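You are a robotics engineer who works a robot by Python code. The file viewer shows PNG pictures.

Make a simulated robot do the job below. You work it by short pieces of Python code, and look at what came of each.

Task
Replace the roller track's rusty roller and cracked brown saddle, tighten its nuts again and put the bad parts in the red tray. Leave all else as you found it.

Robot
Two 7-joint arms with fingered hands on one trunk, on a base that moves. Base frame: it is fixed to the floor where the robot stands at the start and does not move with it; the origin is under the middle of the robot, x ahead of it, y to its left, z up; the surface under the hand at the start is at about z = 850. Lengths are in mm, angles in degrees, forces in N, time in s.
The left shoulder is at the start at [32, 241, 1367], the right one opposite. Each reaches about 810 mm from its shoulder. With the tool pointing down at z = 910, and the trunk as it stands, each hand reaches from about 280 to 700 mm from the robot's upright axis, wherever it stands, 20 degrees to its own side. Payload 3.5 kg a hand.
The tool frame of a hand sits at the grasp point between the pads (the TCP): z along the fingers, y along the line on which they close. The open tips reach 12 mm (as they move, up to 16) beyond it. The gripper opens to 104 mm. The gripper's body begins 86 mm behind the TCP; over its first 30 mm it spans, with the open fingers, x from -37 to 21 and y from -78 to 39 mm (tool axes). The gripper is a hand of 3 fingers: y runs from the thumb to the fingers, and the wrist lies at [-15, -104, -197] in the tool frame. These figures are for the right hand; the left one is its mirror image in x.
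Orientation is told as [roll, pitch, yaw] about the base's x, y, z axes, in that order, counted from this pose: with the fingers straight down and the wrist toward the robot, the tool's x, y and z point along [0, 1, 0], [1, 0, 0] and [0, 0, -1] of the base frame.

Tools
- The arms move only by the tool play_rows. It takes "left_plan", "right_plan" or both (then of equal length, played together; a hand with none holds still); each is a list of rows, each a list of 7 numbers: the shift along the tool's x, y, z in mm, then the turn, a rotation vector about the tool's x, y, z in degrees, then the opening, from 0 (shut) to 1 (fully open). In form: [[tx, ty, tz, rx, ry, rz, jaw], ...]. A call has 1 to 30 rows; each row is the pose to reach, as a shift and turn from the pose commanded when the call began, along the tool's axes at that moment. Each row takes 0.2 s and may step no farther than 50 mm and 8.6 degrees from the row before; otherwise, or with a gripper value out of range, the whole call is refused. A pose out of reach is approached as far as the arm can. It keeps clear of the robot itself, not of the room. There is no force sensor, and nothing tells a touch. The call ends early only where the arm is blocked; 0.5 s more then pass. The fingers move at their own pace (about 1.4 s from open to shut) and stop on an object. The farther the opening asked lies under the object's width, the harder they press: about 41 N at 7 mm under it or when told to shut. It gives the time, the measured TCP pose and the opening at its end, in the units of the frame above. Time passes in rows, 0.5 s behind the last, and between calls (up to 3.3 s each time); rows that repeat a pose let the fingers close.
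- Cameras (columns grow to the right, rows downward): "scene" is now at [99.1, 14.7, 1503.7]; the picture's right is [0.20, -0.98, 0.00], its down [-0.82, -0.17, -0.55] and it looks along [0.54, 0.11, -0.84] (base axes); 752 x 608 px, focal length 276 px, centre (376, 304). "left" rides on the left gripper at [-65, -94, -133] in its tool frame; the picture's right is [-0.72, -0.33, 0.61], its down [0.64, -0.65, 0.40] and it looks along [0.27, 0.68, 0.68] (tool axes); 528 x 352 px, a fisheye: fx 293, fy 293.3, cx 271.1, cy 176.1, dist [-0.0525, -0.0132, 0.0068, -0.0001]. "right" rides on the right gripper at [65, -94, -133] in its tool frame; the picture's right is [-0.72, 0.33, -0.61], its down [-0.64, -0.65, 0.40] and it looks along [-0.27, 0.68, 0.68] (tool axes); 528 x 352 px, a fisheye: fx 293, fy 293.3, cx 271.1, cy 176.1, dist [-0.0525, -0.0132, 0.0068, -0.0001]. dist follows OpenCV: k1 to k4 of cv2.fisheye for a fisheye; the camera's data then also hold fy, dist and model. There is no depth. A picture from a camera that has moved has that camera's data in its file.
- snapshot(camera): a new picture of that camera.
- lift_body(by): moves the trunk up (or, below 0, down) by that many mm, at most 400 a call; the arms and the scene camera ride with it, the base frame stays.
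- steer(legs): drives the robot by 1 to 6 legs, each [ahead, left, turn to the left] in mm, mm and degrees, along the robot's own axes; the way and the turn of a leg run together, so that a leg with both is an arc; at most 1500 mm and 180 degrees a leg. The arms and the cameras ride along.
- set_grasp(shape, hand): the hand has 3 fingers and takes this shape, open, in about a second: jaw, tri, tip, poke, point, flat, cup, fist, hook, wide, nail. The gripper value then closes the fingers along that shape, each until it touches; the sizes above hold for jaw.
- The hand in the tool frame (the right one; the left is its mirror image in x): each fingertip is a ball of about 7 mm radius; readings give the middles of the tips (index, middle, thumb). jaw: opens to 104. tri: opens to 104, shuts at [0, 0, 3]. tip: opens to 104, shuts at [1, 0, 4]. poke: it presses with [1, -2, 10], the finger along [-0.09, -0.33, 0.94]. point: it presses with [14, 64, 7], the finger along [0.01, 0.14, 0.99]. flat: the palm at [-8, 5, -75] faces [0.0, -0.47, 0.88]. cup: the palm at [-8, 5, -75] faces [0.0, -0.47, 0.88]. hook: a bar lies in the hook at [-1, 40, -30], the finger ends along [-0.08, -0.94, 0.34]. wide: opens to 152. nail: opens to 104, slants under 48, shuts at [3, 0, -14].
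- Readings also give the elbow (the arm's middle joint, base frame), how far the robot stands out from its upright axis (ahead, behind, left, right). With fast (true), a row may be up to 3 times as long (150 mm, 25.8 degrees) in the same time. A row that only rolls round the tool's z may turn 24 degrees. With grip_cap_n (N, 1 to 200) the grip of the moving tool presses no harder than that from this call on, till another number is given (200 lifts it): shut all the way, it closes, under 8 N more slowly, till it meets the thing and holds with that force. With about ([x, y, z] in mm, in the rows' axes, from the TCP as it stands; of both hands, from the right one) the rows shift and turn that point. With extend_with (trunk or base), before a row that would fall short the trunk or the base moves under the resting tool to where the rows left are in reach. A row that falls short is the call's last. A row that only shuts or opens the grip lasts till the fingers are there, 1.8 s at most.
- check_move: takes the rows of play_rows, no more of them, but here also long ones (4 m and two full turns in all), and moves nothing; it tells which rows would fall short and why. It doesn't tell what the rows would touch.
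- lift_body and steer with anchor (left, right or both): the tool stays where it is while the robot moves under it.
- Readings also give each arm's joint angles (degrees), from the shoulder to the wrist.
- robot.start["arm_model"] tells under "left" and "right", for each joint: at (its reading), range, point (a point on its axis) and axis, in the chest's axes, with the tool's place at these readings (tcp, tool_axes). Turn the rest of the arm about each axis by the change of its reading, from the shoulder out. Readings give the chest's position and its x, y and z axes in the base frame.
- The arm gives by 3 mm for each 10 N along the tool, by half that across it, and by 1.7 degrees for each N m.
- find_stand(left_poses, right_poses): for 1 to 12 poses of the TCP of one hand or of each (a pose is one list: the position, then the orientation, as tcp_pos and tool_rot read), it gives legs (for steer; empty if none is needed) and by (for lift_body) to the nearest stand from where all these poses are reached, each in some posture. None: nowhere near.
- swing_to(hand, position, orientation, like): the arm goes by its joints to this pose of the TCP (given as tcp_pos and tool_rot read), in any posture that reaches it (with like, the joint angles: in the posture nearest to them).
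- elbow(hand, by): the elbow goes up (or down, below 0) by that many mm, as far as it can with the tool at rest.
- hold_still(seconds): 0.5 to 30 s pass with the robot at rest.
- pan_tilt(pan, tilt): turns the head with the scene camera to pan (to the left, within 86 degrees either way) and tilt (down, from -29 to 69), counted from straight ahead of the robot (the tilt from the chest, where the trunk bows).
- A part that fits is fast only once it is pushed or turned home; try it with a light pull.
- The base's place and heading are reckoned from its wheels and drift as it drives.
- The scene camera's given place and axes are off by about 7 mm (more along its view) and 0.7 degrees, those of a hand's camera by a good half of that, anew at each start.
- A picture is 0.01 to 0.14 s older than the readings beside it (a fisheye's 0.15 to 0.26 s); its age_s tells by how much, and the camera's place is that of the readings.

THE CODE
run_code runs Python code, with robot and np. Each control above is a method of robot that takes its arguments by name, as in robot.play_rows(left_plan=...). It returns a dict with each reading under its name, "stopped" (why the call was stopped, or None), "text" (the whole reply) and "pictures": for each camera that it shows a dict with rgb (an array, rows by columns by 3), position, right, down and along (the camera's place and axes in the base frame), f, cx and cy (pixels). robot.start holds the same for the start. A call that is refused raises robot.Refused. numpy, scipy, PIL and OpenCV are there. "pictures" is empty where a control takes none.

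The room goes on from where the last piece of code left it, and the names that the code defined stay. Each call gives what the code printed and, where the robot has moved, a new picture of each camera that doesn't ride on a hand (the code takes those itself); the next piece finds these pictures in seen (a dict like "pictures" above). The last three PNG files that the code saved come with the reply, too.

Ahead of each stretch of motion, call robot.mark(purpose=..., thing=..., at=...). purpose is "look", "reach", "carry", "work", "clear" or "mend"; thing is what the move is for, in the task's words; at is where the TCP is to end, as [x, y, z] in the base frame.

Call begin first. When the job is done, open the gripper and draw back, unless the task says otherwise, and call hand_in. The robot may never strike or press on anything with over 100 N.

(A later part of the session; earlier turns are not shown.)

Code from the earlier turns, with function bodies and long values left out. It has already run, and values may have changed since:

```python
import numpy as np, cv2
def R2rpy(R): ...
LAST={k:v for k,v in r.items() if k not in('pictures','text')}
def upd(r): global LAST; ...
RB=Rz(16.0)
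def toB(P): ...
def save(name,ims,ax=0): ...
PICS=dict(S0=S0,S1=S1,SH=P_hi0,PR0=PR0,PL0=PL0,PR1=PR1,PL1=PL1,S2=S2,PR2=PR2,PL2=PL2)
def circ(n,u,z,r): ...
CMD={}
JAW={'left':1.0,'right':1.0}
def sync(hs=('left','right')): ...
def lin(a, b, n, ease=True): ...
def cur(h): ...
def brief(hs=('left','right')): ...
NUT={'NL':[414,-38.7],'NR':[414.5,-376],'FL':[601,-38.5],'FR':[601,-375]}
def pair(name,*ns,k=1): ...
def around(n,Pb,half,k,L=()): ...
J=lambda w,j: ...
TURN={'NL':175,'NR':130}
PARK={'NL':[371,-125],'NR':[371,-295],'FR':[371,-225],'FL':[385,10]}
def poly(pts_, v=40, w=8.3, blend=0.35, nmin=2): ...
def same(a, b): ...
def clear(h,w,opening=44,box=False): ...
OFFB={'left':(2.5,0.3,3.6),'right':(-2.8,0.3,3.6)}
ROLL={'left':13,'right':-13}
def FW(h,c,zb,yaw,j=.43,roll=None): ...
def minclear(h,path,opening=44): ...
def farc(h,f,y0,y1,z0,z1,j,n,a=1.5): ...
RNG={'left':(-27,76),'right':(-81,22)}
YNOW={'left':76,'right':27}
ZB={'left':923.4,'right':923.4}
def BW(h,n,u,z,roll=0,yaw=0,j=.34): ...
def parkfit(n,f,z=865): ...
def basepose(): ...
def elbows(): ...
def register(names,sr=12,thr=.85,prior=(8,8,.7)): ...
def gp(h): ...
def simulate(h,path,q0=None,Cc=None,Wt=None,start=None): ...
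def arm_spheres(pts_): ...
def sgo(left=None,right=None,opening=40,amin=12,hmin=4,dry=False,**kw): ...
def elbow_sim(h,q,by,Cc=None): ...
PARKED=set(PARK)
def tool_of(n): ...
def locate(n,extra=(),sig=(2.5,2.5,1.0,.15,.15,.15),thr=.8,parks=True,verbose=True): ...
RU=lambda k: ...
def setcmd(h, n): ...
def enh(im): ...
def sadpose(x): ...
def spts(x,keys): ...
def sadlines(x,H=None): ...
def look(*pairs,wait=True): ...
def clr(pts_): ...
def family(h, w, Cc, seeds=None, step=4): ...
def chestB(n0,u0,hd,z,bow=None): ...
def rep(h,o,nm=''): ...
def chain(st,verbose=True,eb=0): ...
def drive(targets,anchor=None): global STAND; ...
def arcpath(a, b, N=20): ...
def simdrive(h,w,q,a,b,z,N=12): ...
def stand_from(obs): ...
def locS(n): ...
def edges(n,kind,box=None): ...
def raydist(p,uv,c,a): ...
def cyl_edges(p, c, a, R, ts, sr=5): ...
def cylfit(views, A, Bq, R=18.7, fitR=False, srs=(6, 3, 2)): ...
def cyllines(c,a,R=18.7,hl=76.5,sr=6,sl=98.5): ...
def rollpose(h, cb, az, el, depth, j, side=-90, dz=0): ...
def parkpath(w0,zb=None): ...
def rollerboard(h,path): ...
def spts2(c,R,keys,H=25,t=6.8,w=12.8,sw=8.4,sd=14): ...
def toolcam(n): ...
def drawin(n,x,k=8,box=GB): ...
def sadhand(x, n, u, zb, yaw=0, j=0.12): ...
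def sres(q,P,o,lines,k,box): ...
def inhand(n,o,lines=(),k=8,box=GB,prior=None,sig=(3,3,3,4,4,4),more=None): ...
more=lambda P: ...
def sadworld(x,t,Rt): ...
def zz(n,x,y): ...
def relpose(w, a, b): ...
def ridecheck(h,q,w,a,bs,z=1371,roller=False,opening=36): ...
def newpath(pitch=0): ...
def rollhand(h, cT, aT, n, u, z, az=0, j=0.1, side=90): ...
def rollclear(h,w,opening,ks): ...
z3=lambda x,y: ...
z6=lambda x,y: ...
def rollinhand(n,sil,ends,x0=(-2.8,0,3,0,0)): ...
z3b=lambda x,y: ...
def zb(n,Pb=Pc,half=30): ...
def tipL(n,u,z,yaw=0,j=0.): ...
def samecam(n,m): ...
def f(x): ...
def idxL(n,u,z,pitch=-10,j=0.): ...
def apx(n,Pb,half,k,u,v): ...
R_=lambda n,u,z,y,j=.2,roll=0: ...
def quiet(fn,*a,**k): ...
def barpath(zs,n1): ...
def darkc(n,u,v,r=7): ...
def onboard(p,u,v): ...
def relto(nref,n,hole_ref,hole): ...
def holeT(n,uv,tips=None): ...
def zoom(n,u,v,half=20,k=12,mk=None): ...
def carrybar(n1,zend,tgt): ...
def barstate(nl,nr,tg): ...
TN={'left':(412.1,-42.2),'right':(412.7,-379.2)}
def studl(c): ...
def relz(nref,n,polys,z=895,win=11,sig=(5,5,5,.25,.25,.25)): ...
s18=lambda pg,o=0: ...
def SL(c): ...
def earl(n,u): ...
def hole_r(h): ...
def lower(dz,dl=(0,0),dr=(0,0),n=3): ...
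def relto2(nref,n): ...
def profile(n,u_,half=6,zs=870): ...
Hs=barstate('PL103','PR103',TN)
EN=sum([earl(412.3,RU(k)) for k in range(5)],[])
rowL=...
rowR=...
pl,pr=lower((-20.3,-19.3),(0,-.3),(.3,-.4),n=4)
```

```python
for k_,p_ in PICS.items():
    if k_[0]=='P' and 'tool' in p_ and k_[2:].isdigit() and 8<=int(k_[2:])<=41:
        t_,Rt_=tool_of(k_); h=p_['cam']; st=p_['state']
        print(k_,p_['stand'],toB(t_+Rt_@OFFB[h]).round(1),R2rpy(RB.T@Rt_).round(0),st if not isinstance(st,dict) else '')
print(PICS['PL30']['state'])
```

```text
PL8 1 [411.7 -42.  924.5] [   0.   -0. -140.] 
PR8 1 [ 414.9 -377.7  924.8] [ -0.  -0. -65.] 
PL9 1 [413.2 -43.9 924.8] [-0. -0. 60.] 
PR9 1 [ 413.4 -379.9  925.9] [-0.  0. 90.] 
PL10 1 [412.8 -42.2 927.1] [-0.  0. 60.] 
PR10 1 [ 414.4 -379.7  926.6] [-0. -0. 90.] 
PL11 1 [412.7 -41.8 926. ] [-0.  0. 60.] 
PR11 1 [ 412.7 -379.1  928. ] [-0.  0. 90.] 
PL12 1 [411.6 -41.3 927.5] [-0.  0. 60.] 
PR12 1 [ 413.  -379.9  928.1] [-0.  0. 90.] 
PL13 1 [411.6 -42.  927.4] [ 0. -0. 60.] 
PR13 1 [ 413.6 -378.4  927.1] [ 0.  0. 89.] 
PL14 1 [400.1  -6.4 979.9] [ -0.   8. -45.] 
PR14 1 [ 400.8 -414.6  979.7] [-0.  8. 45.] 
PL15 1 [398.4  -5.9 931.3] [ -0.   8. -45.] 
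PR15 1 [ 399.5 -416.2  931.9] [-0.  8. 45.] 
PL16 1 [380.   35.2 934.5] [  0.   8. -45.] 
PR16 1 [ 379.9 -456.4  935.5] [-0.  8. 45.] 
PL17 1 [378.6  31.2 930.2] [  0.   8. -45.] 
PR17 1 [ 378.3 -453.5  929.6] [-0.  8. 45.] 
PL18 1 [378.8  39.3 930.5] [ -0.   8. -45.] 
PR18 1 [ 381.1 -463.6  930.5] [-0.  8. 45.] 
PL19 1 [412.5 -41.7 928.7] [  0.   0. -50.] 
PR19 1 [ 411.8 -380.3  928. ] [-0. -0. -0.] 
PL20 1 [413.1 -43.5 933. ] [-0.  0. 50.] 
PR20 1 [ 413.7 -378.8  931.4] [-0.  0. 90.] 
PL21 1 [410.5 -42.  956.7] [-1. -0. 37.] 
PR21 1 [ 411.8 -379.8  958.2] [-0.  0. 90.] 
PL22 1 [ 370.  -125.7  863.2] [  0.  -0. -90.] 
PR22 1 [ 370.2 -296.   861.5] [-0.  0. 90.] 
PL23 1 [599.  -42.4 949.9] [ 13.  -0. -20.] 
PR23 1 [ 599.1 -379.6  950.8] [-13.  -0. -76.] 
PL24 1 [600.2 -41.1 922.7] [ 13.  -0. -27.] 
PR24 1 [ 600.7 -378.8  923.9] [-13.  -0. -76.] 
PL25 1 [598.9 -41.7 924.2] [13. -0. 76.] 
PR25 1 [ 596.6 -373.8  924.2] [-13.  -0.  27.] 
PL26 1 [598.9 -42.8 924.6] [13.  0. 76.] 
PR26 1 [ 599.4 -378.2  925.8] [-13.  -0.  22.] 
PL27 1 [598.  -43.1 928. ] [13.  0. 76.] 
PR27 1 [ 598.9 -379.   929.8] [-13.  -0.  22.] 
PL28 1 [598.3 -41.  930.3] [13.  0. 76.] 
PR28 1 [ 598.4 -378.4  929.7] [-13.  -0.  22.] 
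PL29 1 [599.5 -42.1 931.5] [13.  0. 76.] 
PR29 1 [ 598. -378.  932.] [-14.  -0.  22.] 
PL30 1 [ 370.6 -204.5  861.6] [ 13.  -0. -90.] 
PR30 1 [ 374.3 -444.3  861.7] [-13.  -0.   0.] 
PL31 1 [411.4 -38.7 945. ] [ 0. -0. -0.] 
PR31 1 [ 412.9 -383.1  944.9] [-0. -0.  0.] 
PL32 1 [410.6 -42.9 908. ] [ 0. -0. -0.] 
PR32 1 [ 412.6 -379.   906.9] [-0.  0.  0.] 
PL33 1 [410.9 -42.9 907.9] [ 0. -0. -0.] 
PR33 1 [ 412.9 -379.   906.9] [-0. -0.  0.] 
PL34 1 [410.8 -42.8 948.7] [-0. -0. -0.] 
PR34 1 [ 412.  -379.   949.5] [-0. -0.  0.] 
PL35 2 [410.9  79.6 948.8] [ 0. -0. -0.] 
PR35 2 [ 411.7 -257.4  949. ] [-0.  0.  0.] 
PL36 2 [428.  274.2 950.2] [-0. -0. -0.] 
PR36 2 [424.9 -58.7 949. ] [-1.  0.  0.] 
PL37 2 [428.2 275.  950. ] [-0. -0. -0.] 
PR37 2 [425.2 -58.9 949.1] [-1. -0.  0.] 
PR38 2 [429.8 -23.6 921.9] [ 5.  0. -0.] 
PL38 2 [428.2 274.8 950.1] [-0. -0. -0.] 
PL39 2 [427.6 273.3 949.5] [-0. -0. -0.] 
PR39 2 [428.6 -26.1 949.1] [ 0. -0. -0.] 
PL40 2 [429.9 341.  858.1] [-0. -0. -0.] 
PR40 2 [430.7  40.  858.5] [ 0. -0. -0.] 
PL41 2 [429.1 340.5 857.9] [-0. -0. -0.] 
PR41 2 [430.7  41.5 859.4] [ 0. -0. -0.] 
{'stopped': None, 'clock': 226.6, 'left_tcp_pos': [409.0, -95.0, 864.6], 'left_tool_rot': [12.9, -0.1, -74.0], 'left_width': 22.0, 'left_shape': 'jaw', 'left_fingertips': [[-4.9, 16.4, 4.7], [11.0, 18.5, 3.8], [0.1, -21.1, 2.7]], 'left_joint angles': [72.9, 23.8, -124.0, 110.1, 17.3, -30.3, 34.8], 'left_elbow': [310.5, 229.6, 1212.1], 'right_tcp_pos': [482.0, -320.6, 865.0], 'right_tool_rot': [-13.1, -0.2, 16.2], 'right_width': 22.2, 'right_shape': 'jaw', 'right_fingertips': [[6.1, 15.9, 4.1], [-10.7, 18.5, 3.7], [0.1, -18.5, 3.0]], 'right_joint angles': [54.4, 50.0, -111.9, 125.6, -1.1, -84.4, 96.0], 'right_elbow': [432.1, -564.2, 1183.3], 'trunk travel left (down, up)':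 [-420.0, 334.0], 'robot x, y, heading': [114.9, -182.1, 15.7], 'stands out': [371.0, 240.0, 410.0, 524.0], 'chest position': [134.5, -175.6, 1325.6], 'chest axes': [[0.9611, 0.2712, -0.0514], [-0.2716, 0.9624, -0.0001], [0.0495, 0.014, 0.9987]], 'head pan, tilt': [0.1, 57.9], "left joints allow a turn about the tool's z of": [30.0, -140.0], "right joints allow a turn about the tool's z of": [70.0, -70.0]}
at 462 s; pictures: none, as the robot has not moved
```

```python
for k_ in ('8','9','20','22','23','24','26','30','31'):
    st=PICS['PL'+k_]['state']; print(k_,np.round(st['left_joint angles']),toB(np.array(st['left_elbow'])).round(),np.round(st['right_joint angles']),toB(np.array(st['right_elbow'])).round(),st['left_width'],st['right_width'],st['chest position'][2])
print(LAST['left_joint angles'],LAST['right_joint angles'],basepose())
pair('a.png','PL30','PR30',k=1.8); pair('b.png','PL29','PR29',k=1.8); pair('c.png','PL24','PR24',k=1.8)
```

```text
8 [ 44.  36. -57.  92.  89. -94. -95.] [ 282.  189. 1142.] [   5.   -2.  -32.  114.  -42. -114.   77.] [ 135. -421. 1026.] 44.2 44.8 1327.0
9 [   4.   -1.  -32.  116.  -42. -113.   75.] [ 126.   14. 1022.] [ 30.  50. -48. 109.  80. -65. -52.] [ 211. -663. 1142.] 23.0 22.5 1325.7
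20 [   1.    0.  -32.  121.  -39. -108.   66.] [ 118.   20. 1021.] [  91.   52. -126.  110.  111.  -26.  -56.] [ 302. -674. 1298.] 22.2 22.2 1326.4
22 [ 20.  35. -50. 108.  60. -63. -45.] [ 193.  184. 1079.] [  76.   38. -124.  108.   70.  -18.  -16.] [ 339. -616. 1237.] 21.3 22.4 1327.6
23 [ 33.  20. -36.  96.  12. -75.  13.] [ 267.  119. 1085.] [  68.   -0.  -74.   40.   32. -107.  108.] [ 377. -421. 1205.] 44.5 43.3 1326.7
24 [ 32.  22. -37.  92.  17. -68.   7.] [ 258.  127. 1084.] [  68.   -4.  -79.   32.   35. -100.  108.] [ 374. -403. 1200.] 44.5 43.3 1326.3
26 [  66.   -4.  -72.   32.   29. -102.  107.] [ 373.  -16. 1199.] [  73.   36. -100.   93.   30.  -53.   56.] [ 338. -601. 1226.] 22.0 23.1 1326.1
30 [  73.   24. -124.  110.   17.  -30.   35.] [ 362.  135. 1212.] [  54.   50. -112.  126.   -1.  -84.   96.] [ 260. -661. 1183.] 22.0 22.2 1325.6
31 [  62.   50. -102.  134.   13.  -82.   96.] [ 286.  247. 1210.] [  63.   51. -102.  134.   14.  -81.   95.] [ 280. -666. 1215.] 38.1 38.4 1327.9
[3.8, 9.3, -48.6, 106.1, -20.9, -76.5, 51.2] [38.2, 66.0, -88.4, 116.3, 1.1, -50.1, 88.5] (np.float64(67.0), np.float64(-78.9), np.float64(-0.24))
at 462 s; pictures: a.png, b.png, c.png
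```

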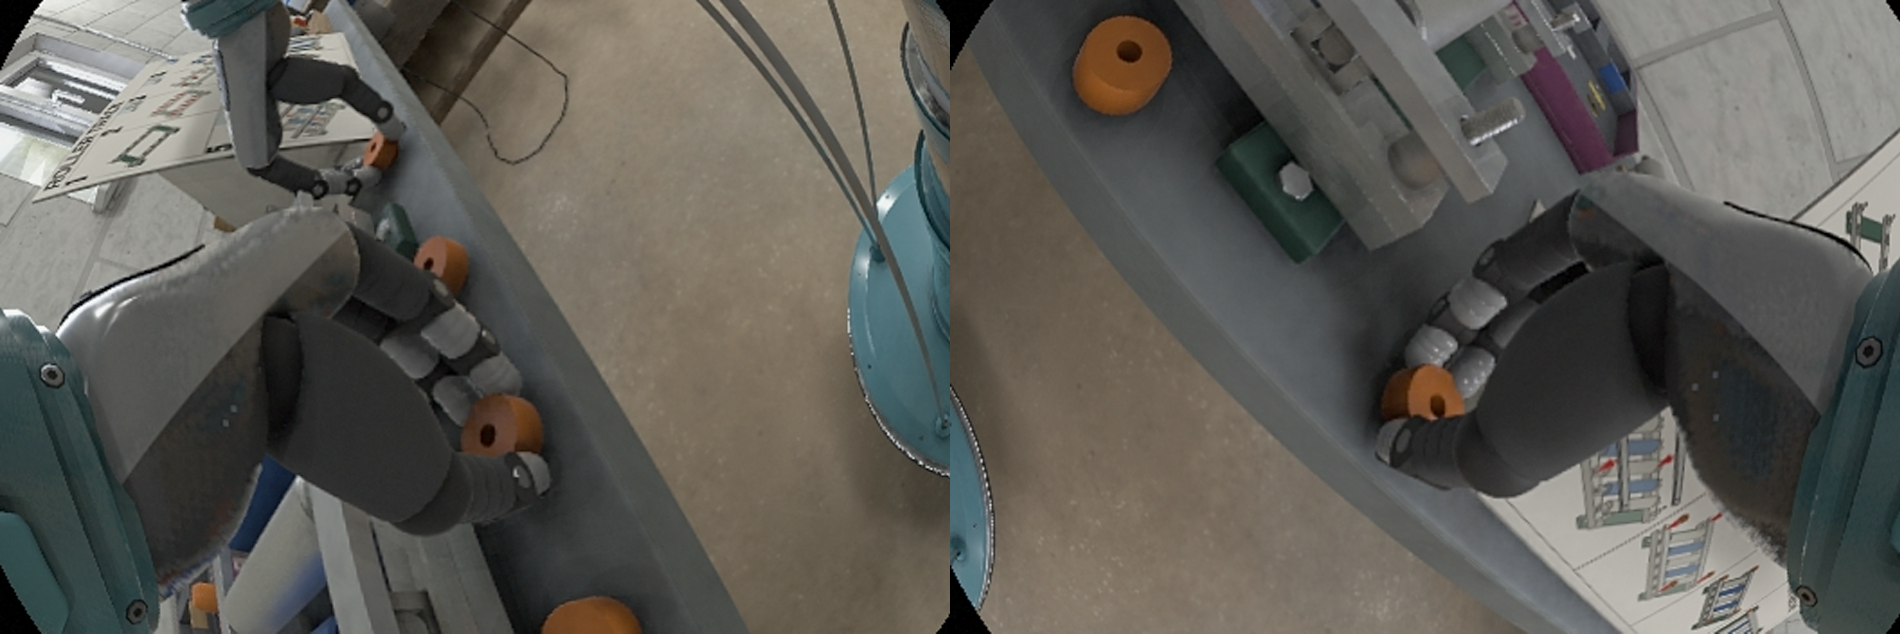

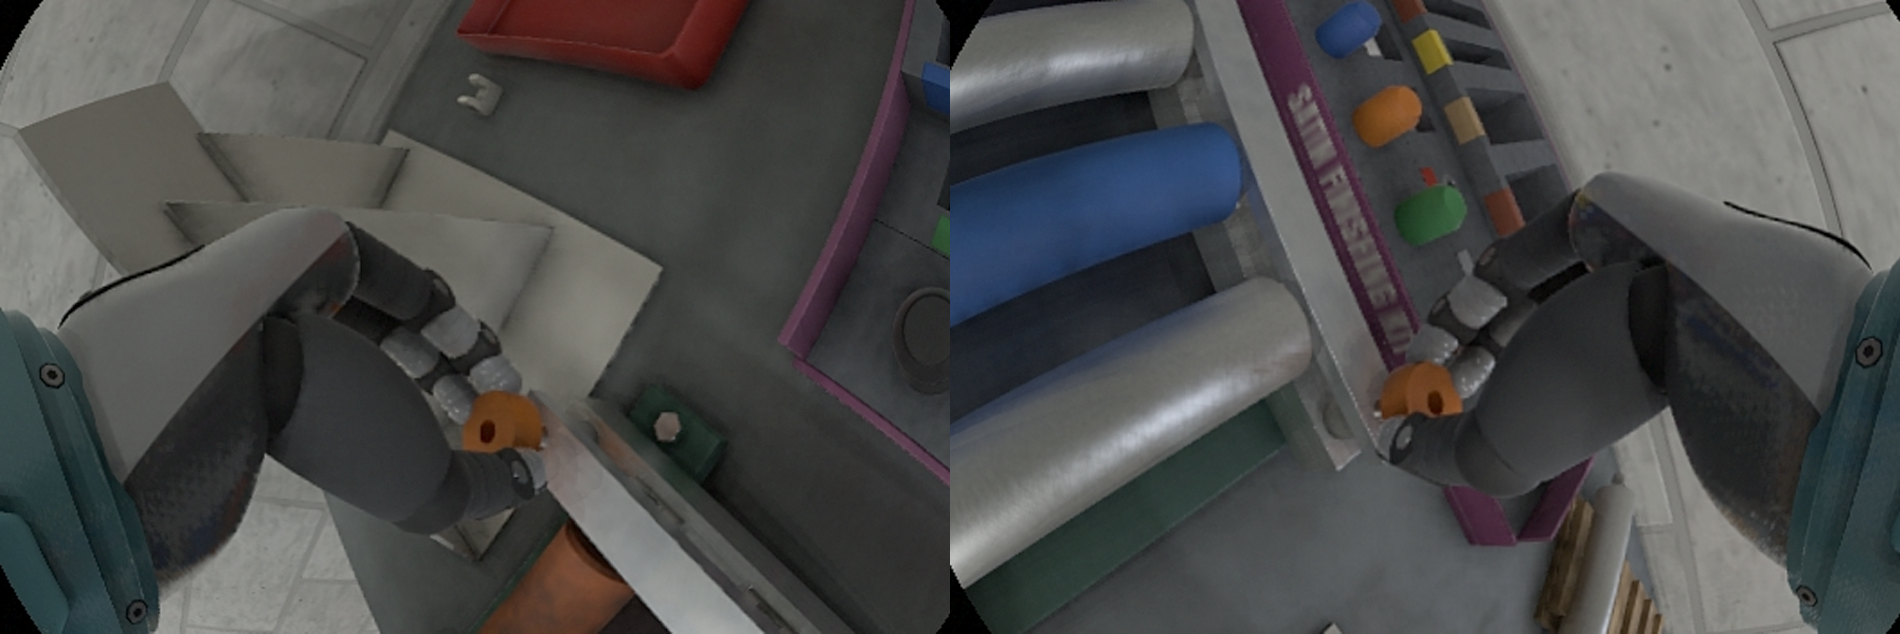

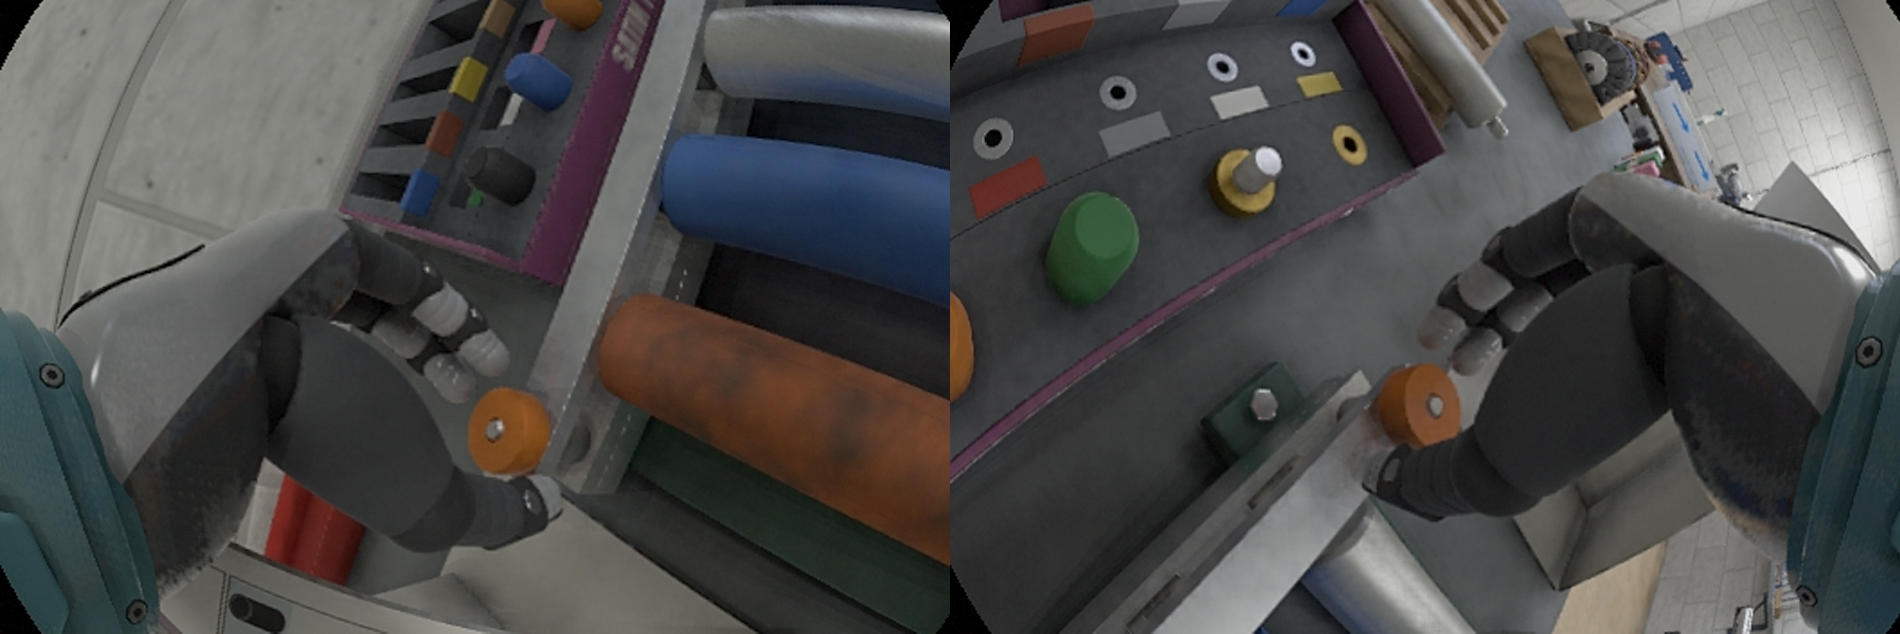

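```python
STA=(60,-207,0); SB=tuple(basepose())
cl,cr=cur('left'),cur('right')
rideB={'left':relpose(BW('left',*PARK['FL'],975,13,-90,j=.44),STA,SB),'right':relpose(BW('right',PARK['FR'][0],PARK['FR'][1]+8,975,-13,0,j=.44),STA,SB)}
pl=[J(cl,.33)]+lin(J(cl,.33),(cl[0]+RB@[-6,0,62],cl[1],.33),4); pr=[J(cr,.33)]+lin(J(cr,.33),(cr[0]+RB@[-6,0,62],cr[1],.33),4)
pl2=poly([J(pl[-1],1.),rideB['left']]); pr2=poly([J(pr[-1],1.),rideB['right']]); pl2=[J(w,.44) for w in pl2]; pr2=[J(w,.44) for w in pr2]
print([clear(h,w,104) for h,w in (('left',pl[-1]),('right',pr[-1]))])
for h,p_ in (('left',pl+pl2),('right',pr+pr2)):
    o=simulate(h,p_); rep(h,o,'to ride'); q=o[-1][0]; ridecheck(h,q,rideB[h],SB,[STA],z=1372,opening=46)
    f_='FL' if h=='left' else 'FR'; y0=-90 if h=='left' else 0; CA=chestB(*STA,1327)
    pick=[BW(h,*PARK[f_],930,ROLL[h],y0),BW(h,*PARK[f_],861,ROLL[h],y0)]
    o=simulate(h,pick,q0=q,Cc=CA); rep(h,o,'pick')
    ye=RNG[h][1]; pth=poly([pick[-1],BW(h,*PARK[f_],955,ROLL[h],y0),BW(h,470,NUT[f_][1]+(-40 if h=='left' else 10),960,ROLL[h],20 if h=='left' else 10),FW(h,NUT[f_],950,min(ye,50)),FW(h,NUT[f_],930,ye)])+farc(h,f_,ye,RNG[h][0],930,925,.2,9)+farc(h,f_,RNG[h][0],ye,925,925,.2,9)
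    o=simulate(h,pth,q0=o[-1][0],Cc=CA); rep(h,o,'carry+stroke'); print('   hand-board',minclear(h,pth,44),len(pth))
```

```text
[(58.5, [12.0, 72.0, -18.0]), (64.9, [-14.0, 50.0, -59.0])]
   to ride clear 101@17/18 err 0.2 margin 21 elbow [ 250.  288. 1144.] q [ 33.  31. -67. 119.  41. -62. -21.]
   ride left {'wallL': (102, 0), 'bench': (35, 23)}
   pick clear 205@1/2 err 0.2 margin 24 elbow [ 227.  156. 1080.] q [ 28.  29. -70. 109.  37. -52. -26.]
   carry+stroke clear 88@32/42 err 0.2 margin 3 elbow [ 351.  -49. 1179.] q [  57.  -14.  -22.   29.  -25. -101.   93.]
   hand-board (23, (8.8, [21.0, 18.0, -98.0])) 42
   to ride clear 145@0/9 err 0.2 margin 8 elbow [ 229. -551. 1222.] q [ 43.  54. -90. 136.   4. -93.  81.]
   ride right {'boardR': (24, 23), 'bench': (35, 23)}
   pick clear 153@1/2 err 0.0 margin 6 elbow [ 216. -671. 1158.] q [ 38.  53. -93. 125.  -4. -83.  85.]
   carry+stroke clear 36@28/29 err 0.2 margin 4 elbow [ 322. -601. 1190.] q [ 61.  36. -83.  92.  28. -58.  45.]
   hand-board (1, (3.6, [-11.0, 30.0, 4.0])) 29
at 462 s; pictures: none, as the robot has not moved
```

```python
robot.mark(purpose='clear',thing='near keeper bar',at=pr[-1][0].tolist())
sgo(left=pl,right=pr,opening=36)
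look(('right','PR106'),('left','PL106'),wait=False)
robot.mark(purpose='reach',thing='nuts',at=BW('right',*PARK['FR'],861,-13,0)[0].tolist())
for h in ('left','right'):
    r=upd(robot.set_grasp(shape='jaw',hand=h)); JAW[h]=1.
pl2,pr2=same(pl2,pr2); pl2=[J(w,.44) for w in pl2]; pr2=[J(w,.44) for w in pr2]
sgo(left=pl2,right=pr2,opening=60,grip_cap_n=22)
SB=tuple(basepose())
m_=[ridecheck(h,np.array(LAST[h+'_joint angles']),cur(h),SB,[STA],z=1372,opening=46) for h in CMD]
assert min(m_)>15
drive([STA])
look(('right','PR107'),('left','PL107'),('scene','S107'),wait=False)
pair('a.png','PL106','PR106',k=1.8); pair('b.png','PL107','PR107',k=1.8)
```

```text
arm left {} ik err 0.2 end elbow [ 136.  179. 1072.] q [  5.   8. -48. 117. -20. -88.  46.]
  hand left rows 5 board 0 (52.6, [12.0, 38.0, -18.0]) wall 432
 arm right {} ik err 0.2 end elbow [ 172. -604. 1285.] q [ 43.  73. -87. 128.   9. -55.  84.]
  hand right rows 5 board 0 (53.8, [-21.0, 18.0, -98.0]) wall 464
  hands apart 165.0
t 464.7
  left B [407.3 -44.1 957.4] rot [ 0.1 -0.1 -0.2] err [-0.6  0.4 -0.9] [ 0.1  -0.1  -0.24] w 34.4 tips [[-2.1, 23.5, -13.5], [8.7, -3.2, -46.6], [-1.9, -25.1, -15.1]]
  right B [ 407.1 -377.8  959.7] rot [ 0.1  0.1 -0. ] err [-0.4 -0.5  0.5] [ 0.1   0.1  -0.04] w 34.6 tips [[1.5, 25.2, -12.7], [-9.1, -2.9, -48.0], [1.9, -24.9, -15.5]]
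{'left': [135.0, 182.0, 1070.0], 'right': [173.0, -603.0, 1284.0]}
 arm left {'wallL': (100, 12)} ik err 0.2 end elbow [ 251.  289. 1145.] q [ 33.  31. -67. 119.  41. -61. -21.]
  hand left rows 13 board 0 (78.5, [12.0, 50.0, -18.0]) wall 374
 arm right {} ik err 0.1 end elbow [ 227. -550. 1220.] q [ 43.  54. -89. 136.   4. -93.  81.]
  hand right rows 13 board 0 (68.7, [-13.0, 46.0, -50.0]) wall 464
  hands apart 103.0
t 469.6
  left B [375.6 -75.8 975.9] rot [ 13.1  -0.2 -90.2] err [-0.8  1.5 -2. ] [-0.2 -0.1  0. ] w 45.5 tips [[-6.1, 30.0, 3.7], [10.8, 30.2, 3.6], [-0.2, -31.3, 3.1]]
  right B [ 378.6 -309.3  977.9] rot [-12.9   0.2  -0.2] err [-1.3 -0.3  0. ] [0.1 0.2 0. ] w 45.5 tips [[6.0, 30.1, 3.6], [-10.2, 29.6, 3.6], [0.0, -31.3, 2.4]]
{'left': [254.0, 293.0, 1146.0], 'right': [225.0, -552.0, 1220.0]}
   ride left {'wallL': (99, 0), 'bench': (35, 23)}
   ride right {'boardR': (24, 23), 'bench': (35, 23)}
legs [[-6.7, -128.1, 0.2]] stopped None base (np.float64(58.8), np.float64(-213.8), np.float64(-0.04)) t 471.2 {'left': [238.0, 164.0, 1148.0], 'right': [224.0, -679.0, 1221.0]}
  left B [ 368.4 -204.7  975.6] rot [ 13.   -0.3 -89.8] err [0. 0. 0.] [0. 0. 0.] w 45.6 tips [[-6.1, 30.0, 3.7], [10.8, 30.2, 3.6], [-0.2, -31.3, 3.1]]
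  right B [ 374.2 -437.4  978.8] rot [-13.    0.1   0.1] err [0. 0. 0.] [0. 0. 0.] w 45.5 tips [[6.0, 30.1, 3.6], [-10.2, 29.6, 3.6], [0.0, -31.3, 2.4]]
at 471 s; pictures: scene, a.png, b.png
```

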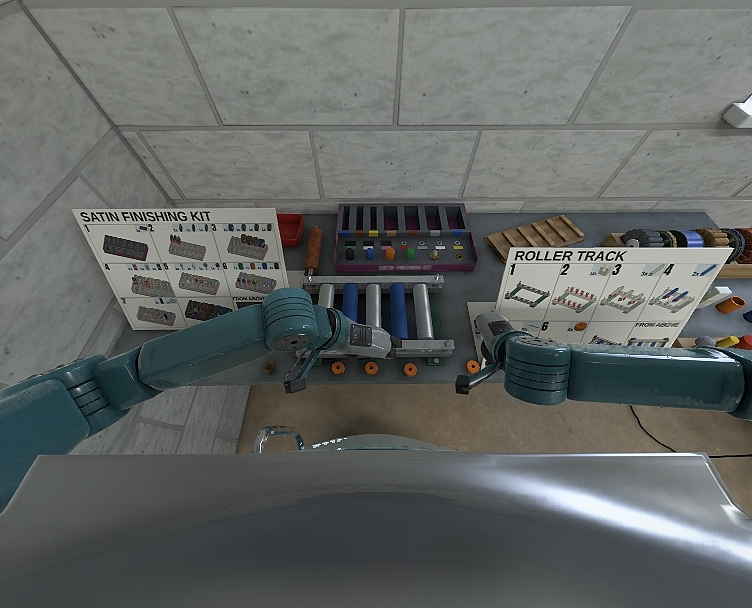

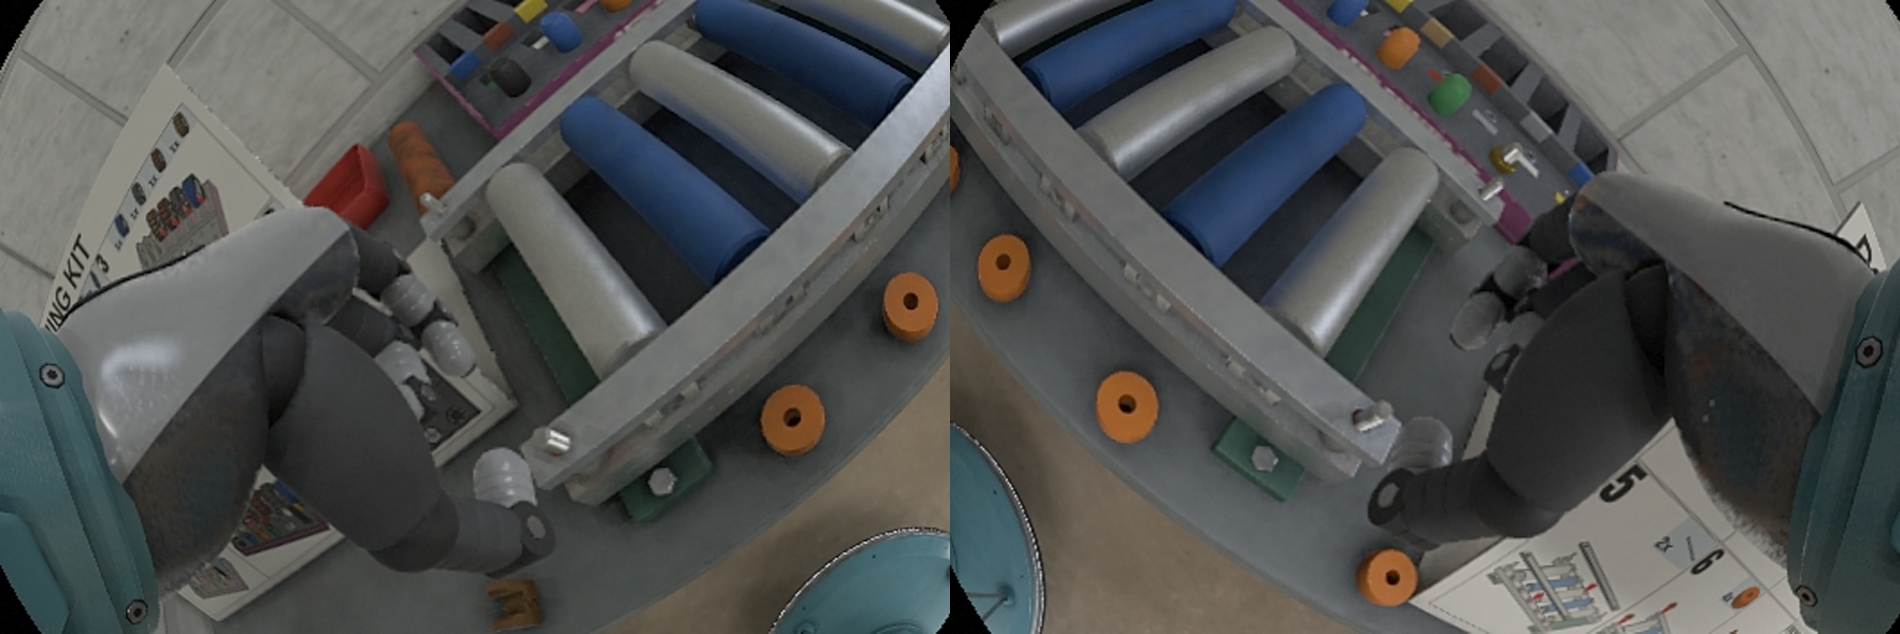

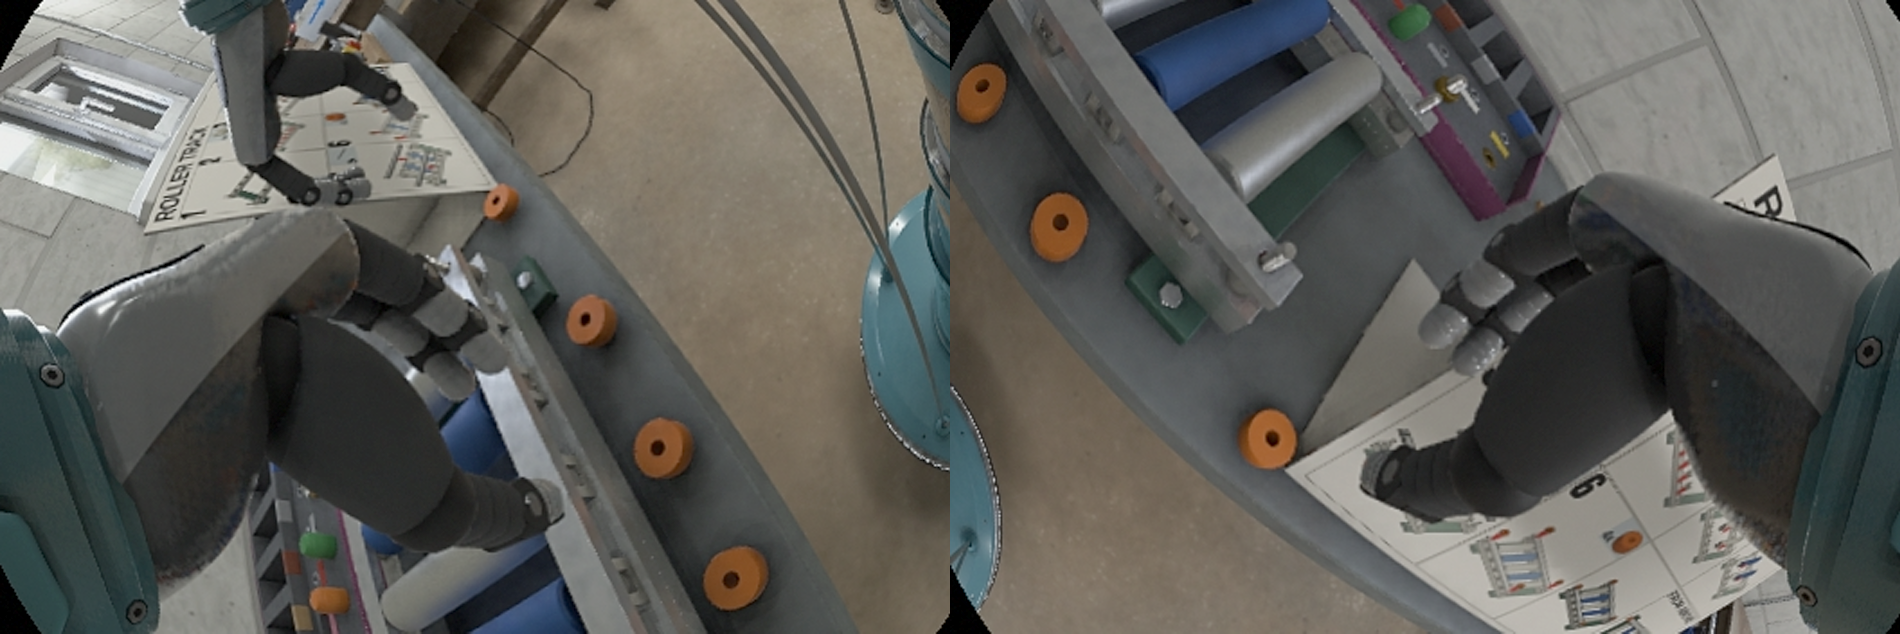

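```python
P3=lambda f:(*PARK[f],865)
stand_from([('PL107',P3('NL'),(731/1.8,579/1.8)),('PL107',P3('FL'),(657/1.8,448/1.8)),('PL107',P3('NR'),(585/1.8,319/1.8)),('PL107',P3('FR'),(494/1.8,202/1.8)),('PR107',P3('FL'),(32/1.8,86/1.8)),('PR107',P3('NR'),(111/1.8,222/1.8)),('PR107',P3('FR'),(323/1.8,438/1.8)),('S107',P3('FR'),(474,366.5)),('S107',P3('NL'),(338,367))])
register(['PL107','PR107','S107'])
locate('PL107'); locate('PR107')
print(gp('left'),gp('right'),clear('right',(CMD['right'][0]-[0,0,45],CMD['right'][1],.44),46))
```

```text
stand [-12.45  -4.87  -0.04] -> [-13.59  -2.58  -0.33] res 1.23
base (np.float64(57.9), np.float64(-209.2), np.float64(-0.33))
stand 8 [-13.59  -2.58  -0.33] -> [-13.42  -3.15  -0.09] sd [0.51 0.54 0.06] {'PL107': 1, 'PR107': 3, 'S107': 14} med res 0.23 base (np.float64(58.3), np.float64(-211.5), np.float64(-0.09))
PL107 {'bR': 0.5, 'rb02': 0.3, 'pFL': 0.2, 'pNR': 0.4, 'pNL': 0.0, 'pFR': 0.1} 
   true tool - reading [-0.5  1.5  0.2]  true - CMD [0.3 2.8 0.4] [ 0.01 -0.04 -0.  ] ball [ 371.5 -200.2  973.1]
PR107 {'ky': 0.2, 'kg': 0.1, 'bR': 0.2, 'pFL': 0.2, 'pNR': 0.1, 'pFR': 0.3} 
   true tool - reading [-0.7  0.8  0.5]  true - CMD [-1.2  0.3  0.4] [0.03 0.11 0.02] ball [ 372.5 -438.6  976.3]
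[ 371.17371104 -203.00732868  972.65625657] [ 373.74745467 -438.98066374  975.9216115 ] (12.2, [-11.0, 30.0, 4.0])
at 471 s; pictures: none, as the robot has not moved
```

```python
r=upd(robot.lift_body(by=-45)); sync(); print(r['stopped'],LAST['chest position'],elbows()); brief()
pl=poly([cur('left'),BW('left',PARK['FL'][0]-.5,PARK['FL'][1]-1.5,890,13,-90,j=.44)],v=20); pr=poly([cur('right'),BW('right',PARK['FR'][0],PARK['FR'][1]+2,890,-13,0,j=.44)],v=20)
pl,pr=same(pl,pr)
sgo(left=pl,right=pr,opening=46,hmin=2)
look(('right','PR108'),('left','PL108'))
locate('PL108'); locate('PR108')
print(parkfit('PL108','FL'),parkfit('PR108','FR'))
pair('a.png','PL108','PR108',k=1.8)
```

```text
None [144.0, -178.9, 1330.3] {'left': [245.0, 165.0, 1099.0], 'right': [142.0, -654.0, 1110.0]}
  left B [ 369.2 -201.8  932.3] rot [ 13.1  -0.3 -89.9] err [0. 0. 0.] [0. 0. 0.] w 45.6 tips [[-6.1, 30.0, 3.7], [10.8, 30.2, 3.6], [-0.2, -31.3, 3.1]]
  right B [ 371.7 -435.5  934.2] rot [-13.    0.1   0. ] err [0. 0. 0.] [0. 0. 0.] w 45.5 tips [[6.0, 30.1, 3.6], [-10.2, 29.6, 3.6], [0.0, -31.3, 2.4]]
 arm left {} ik err 0.1 end elbow [ 234.  158. 1092.] q [ 31.  30. -70. 114.  38. -55. -23.]
  hand left rows 4 board 3 (192.1, [-2.0, -46.0, -22.0]) wall 500
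 arm right {} ik err 0.2 end elbow [ 131. -654. 1108.] q [  8.  47. -54. 129.  -9. -84.  60.]
  hand right rows 4 board 1 (8.6, [-11.0, 30.0, 4.0]) wall 500
  hands apart 106.0
t 474.1
  left B [ 368.6 -202.9  892.7] rot [ 13.1  -0.3 -89.9] err [-0.4  2.7 -0.2] [-0.3  -0.1   0.11] w 45.6 tips [[-6.1, 30.0, 3.7], [10.8, 30.2, 3.6], [-0.2, -31.3, 3.1]]
  right B [ 374.6 -440.7  892.9] rot [-13.    0.1   0. ] err [0.7 1.1 0. ] [-0.    0.1   0.01] w 45.5 tips [[6.0, 30.1, 3.6], [-10.2, 29.6, 3.6], [0.0, -31.3, 2.4]]
{'left': [234.0, 162.0, 1089.0], 'right': [129.0, -652.0, 1106.0]}
PL108 {'bR': 0.1, 'pFL': 0.1, 'pFR': 0.1} 
   true tool - reading [-0.3 -2.6 -0.5]  true - CMD [-0.7  0.2 -1. ] [-0.2   0.01  0.09] ball [ 371.5 -205.7  889. ]
PR108 {'bR': 0.0, 'rb10': 0.4, 'pNR': 0.1, 'pFR': 0.4} 
   true tool - reading [ 0.3 -2.3 -0.4]  true - CMD [ 0.6 -1.5 -0.4] [0.05 0.19 0.07] ball [ 374.8 -446.8  889.6]
(array([ 373.3, -205.2]), array([ 372.7, -204.4])) (array([ 375.2, -447.9]), array([ 374.5, -447.3]))
at 475 s; pictures: scene, a.png
```

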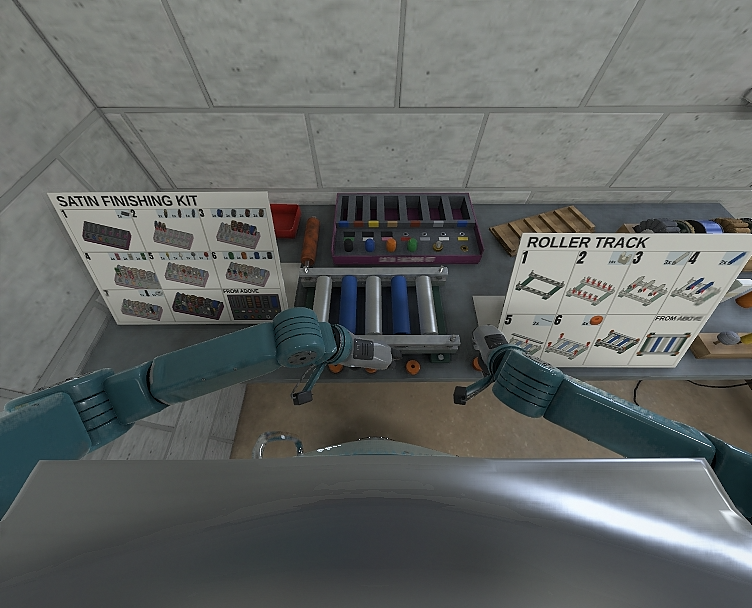

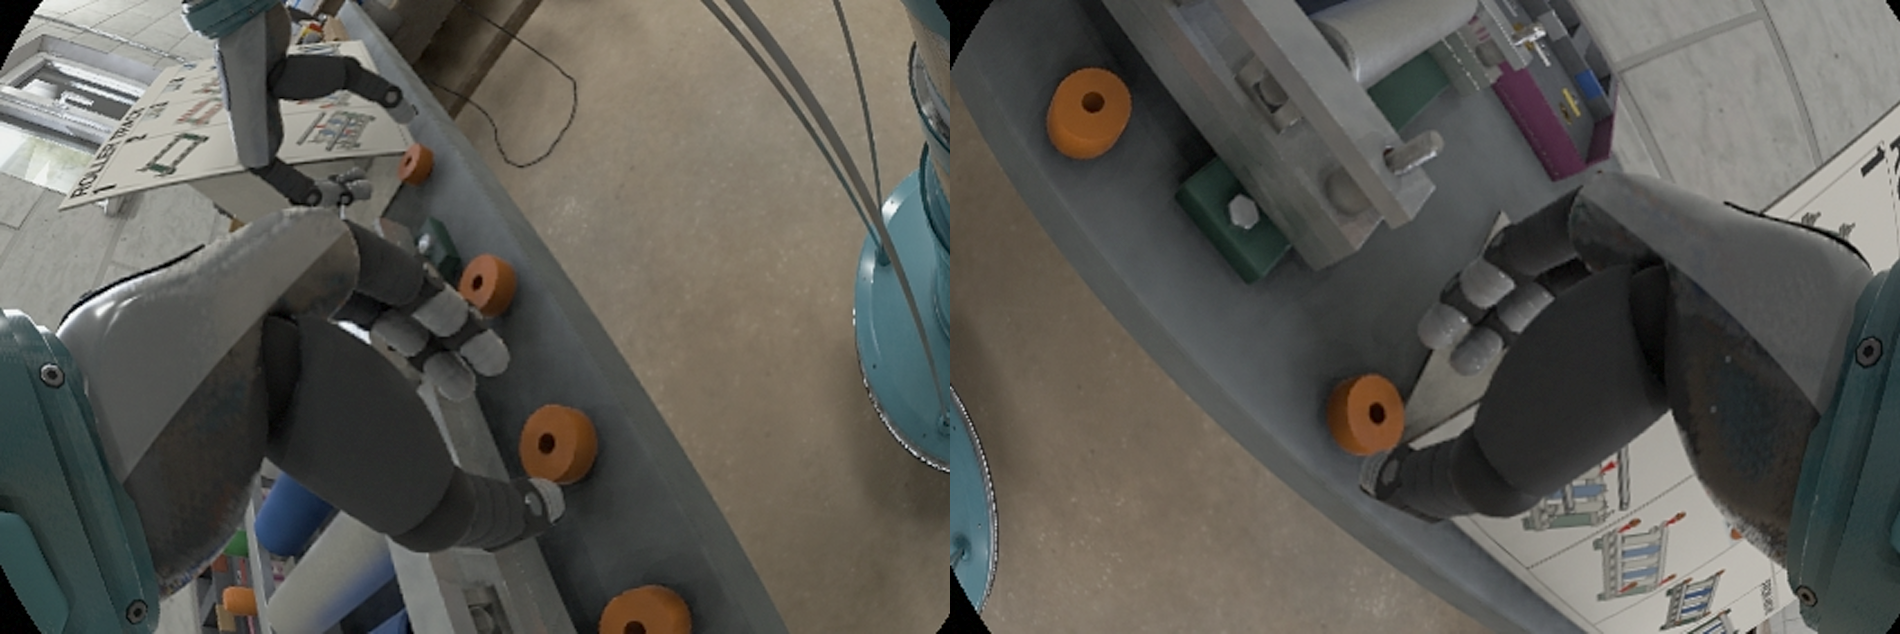

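```python
setcmd('left','PL108'); setcmd('right','PR108')
gl=BW('left',372.9,-204.7,861.5,13,-90,j=.44); gr=BW('right',374.7,-447,861.5,-13,0,j=.44)
pl=lin(cur('left'),gl,4); pr=lin(cur('right'),gr,4)
sgo(left=pl+[gl,J(gl,.2)],right=pr+[gr,J(gr,.2)],opening=46,hmin=2,grip_cap_n=22)
look(('right','PR109'),('left','PL109')); brief()
PARKED.discard('FL'); PARKED.discard('FR')
locate('PL109'); locate('PR109')
save('a.png',[np.concatenate([zoom('PL'+s_,278,238,40,7),zoom('PR'+s_,262,222,40,7)],0) for s_ in ('29','30','109')],1)
for by in (0,30,60):
    qr,el=elbow_sim('right',LAST['right_joint angles'],by); h='right'; f_='FR'
    pth=poly([cur(h),BW(h,374,-440,955,-13,0),BW(h,470,-370,960,-13,10),FW(h,NUT[f_],950,22),FW(h,NUT[f_],930,22)])+farc(h,f_,22,-81,930,925,.2,9)+farc(h,f_,-81,22,925,925,.2,9)
    rep(h,simulate(h,pth,q0=qr),'by %d'%by)
```

```text
arm left {'bench': (91, 3)} ik err 0.1 end elbow [ 228.  155. 1087.] q [ 29.  30. -71. 109.  37. -51. -26.]
  hand left rows 6 board 3 (184.1, [-2.0, -46.0, -22.0]) wall 502
 arm right {'bench': (111, 3)} ik err 0.2 end elbow [ 125. -650. 1103.] q [  7.  46. -55. 124. -11. -80.  62.]
  hand right rows 6 board 0 (10.4, [-13.0, 47.0, -42.0]) wall 500
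  hands apart 107.0
t 477.3
  left B [ 368.7 -203.6  864. ] rot [ 13.   -0.3 -89.9] err [-1.   0.8 -0.4] [-0.3  -0.    0.11] w 23.2 tips [[-6.6, 15.8, 3.1], [11.3, 19.7, 3.0], [0.6, -16.3, 2.1]]
  right B [ 375.1 -440.4  865.4] rot [-13.    0.1   0. ] err [0.7 3.1 1. ] [-0.    0.1   0.01] w 23.1 tips [[6.1, 16.4, 2.8], [-10.8, 19.2, 3.4], [1.3, -15.3, 1.3]]
{'left': [228.0, 155.0, 1084.0], 'right': [125.0, -651.0, 1099.0]}
  left B [ 368.7 -203.6  863.9] rot [ 13.   -0.3 -89.9] err [-0.9  0.8 -0.5] [-0.3  -0.    0.11] w 23.4 tips [[-5.6, 16.6, 4.1], [11.3, 18.4, 2.6], [-0.5, -17.0, 1.7]]
  right B [ 375.2 -440.4  865.5] rot [-13.    0.1   0. ] err [0.8 3.  1.1] [-0.    0.1   0.01] w 22.6 tips [[6.2, 16.8, 3.9], [-10.8, 19.0, 4.5], [0.9, -16.7, 2.6]]
PL109 {'bR': 0.0} 
   true tool - reading [-0.8 -0.6  0.1]  true - CMD [-0.8  0.3 -0.6] [-0.29  0.01  0.05] ball [ 372.  -204.4  860.9]
PR109 {'bR': 0.1, 'rb20': 0.1, 'pNR': 0.0} 
   true tool - reading [-0.4 -2.9 -0.9]  true - CMD [-0.4  0.6 -0.3] [0.06 0.18 0.08] ball [ 374.3 -446.4  861.2]
   by 0 clear 39@28/29 err 7.0 margin 0 elbow [ 275. -567. 1115.] q [ 39.  27. -51.  90.  18. -66.  22.]
   by 30 clear 38@10/29 err 101.9 margin 0 elbow [ 373. -382. 1231.] q [ 71.  -8. -69.   2.  60. -51. -13.]
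   by 60 clear 38@10/29 err 103.1 margin 0 elbow [ 365. -403. 1201.] q [  72.  -12.  147.    2. -164.  -50.   -6.]
at 478 s; pictures: scene, a.png
```

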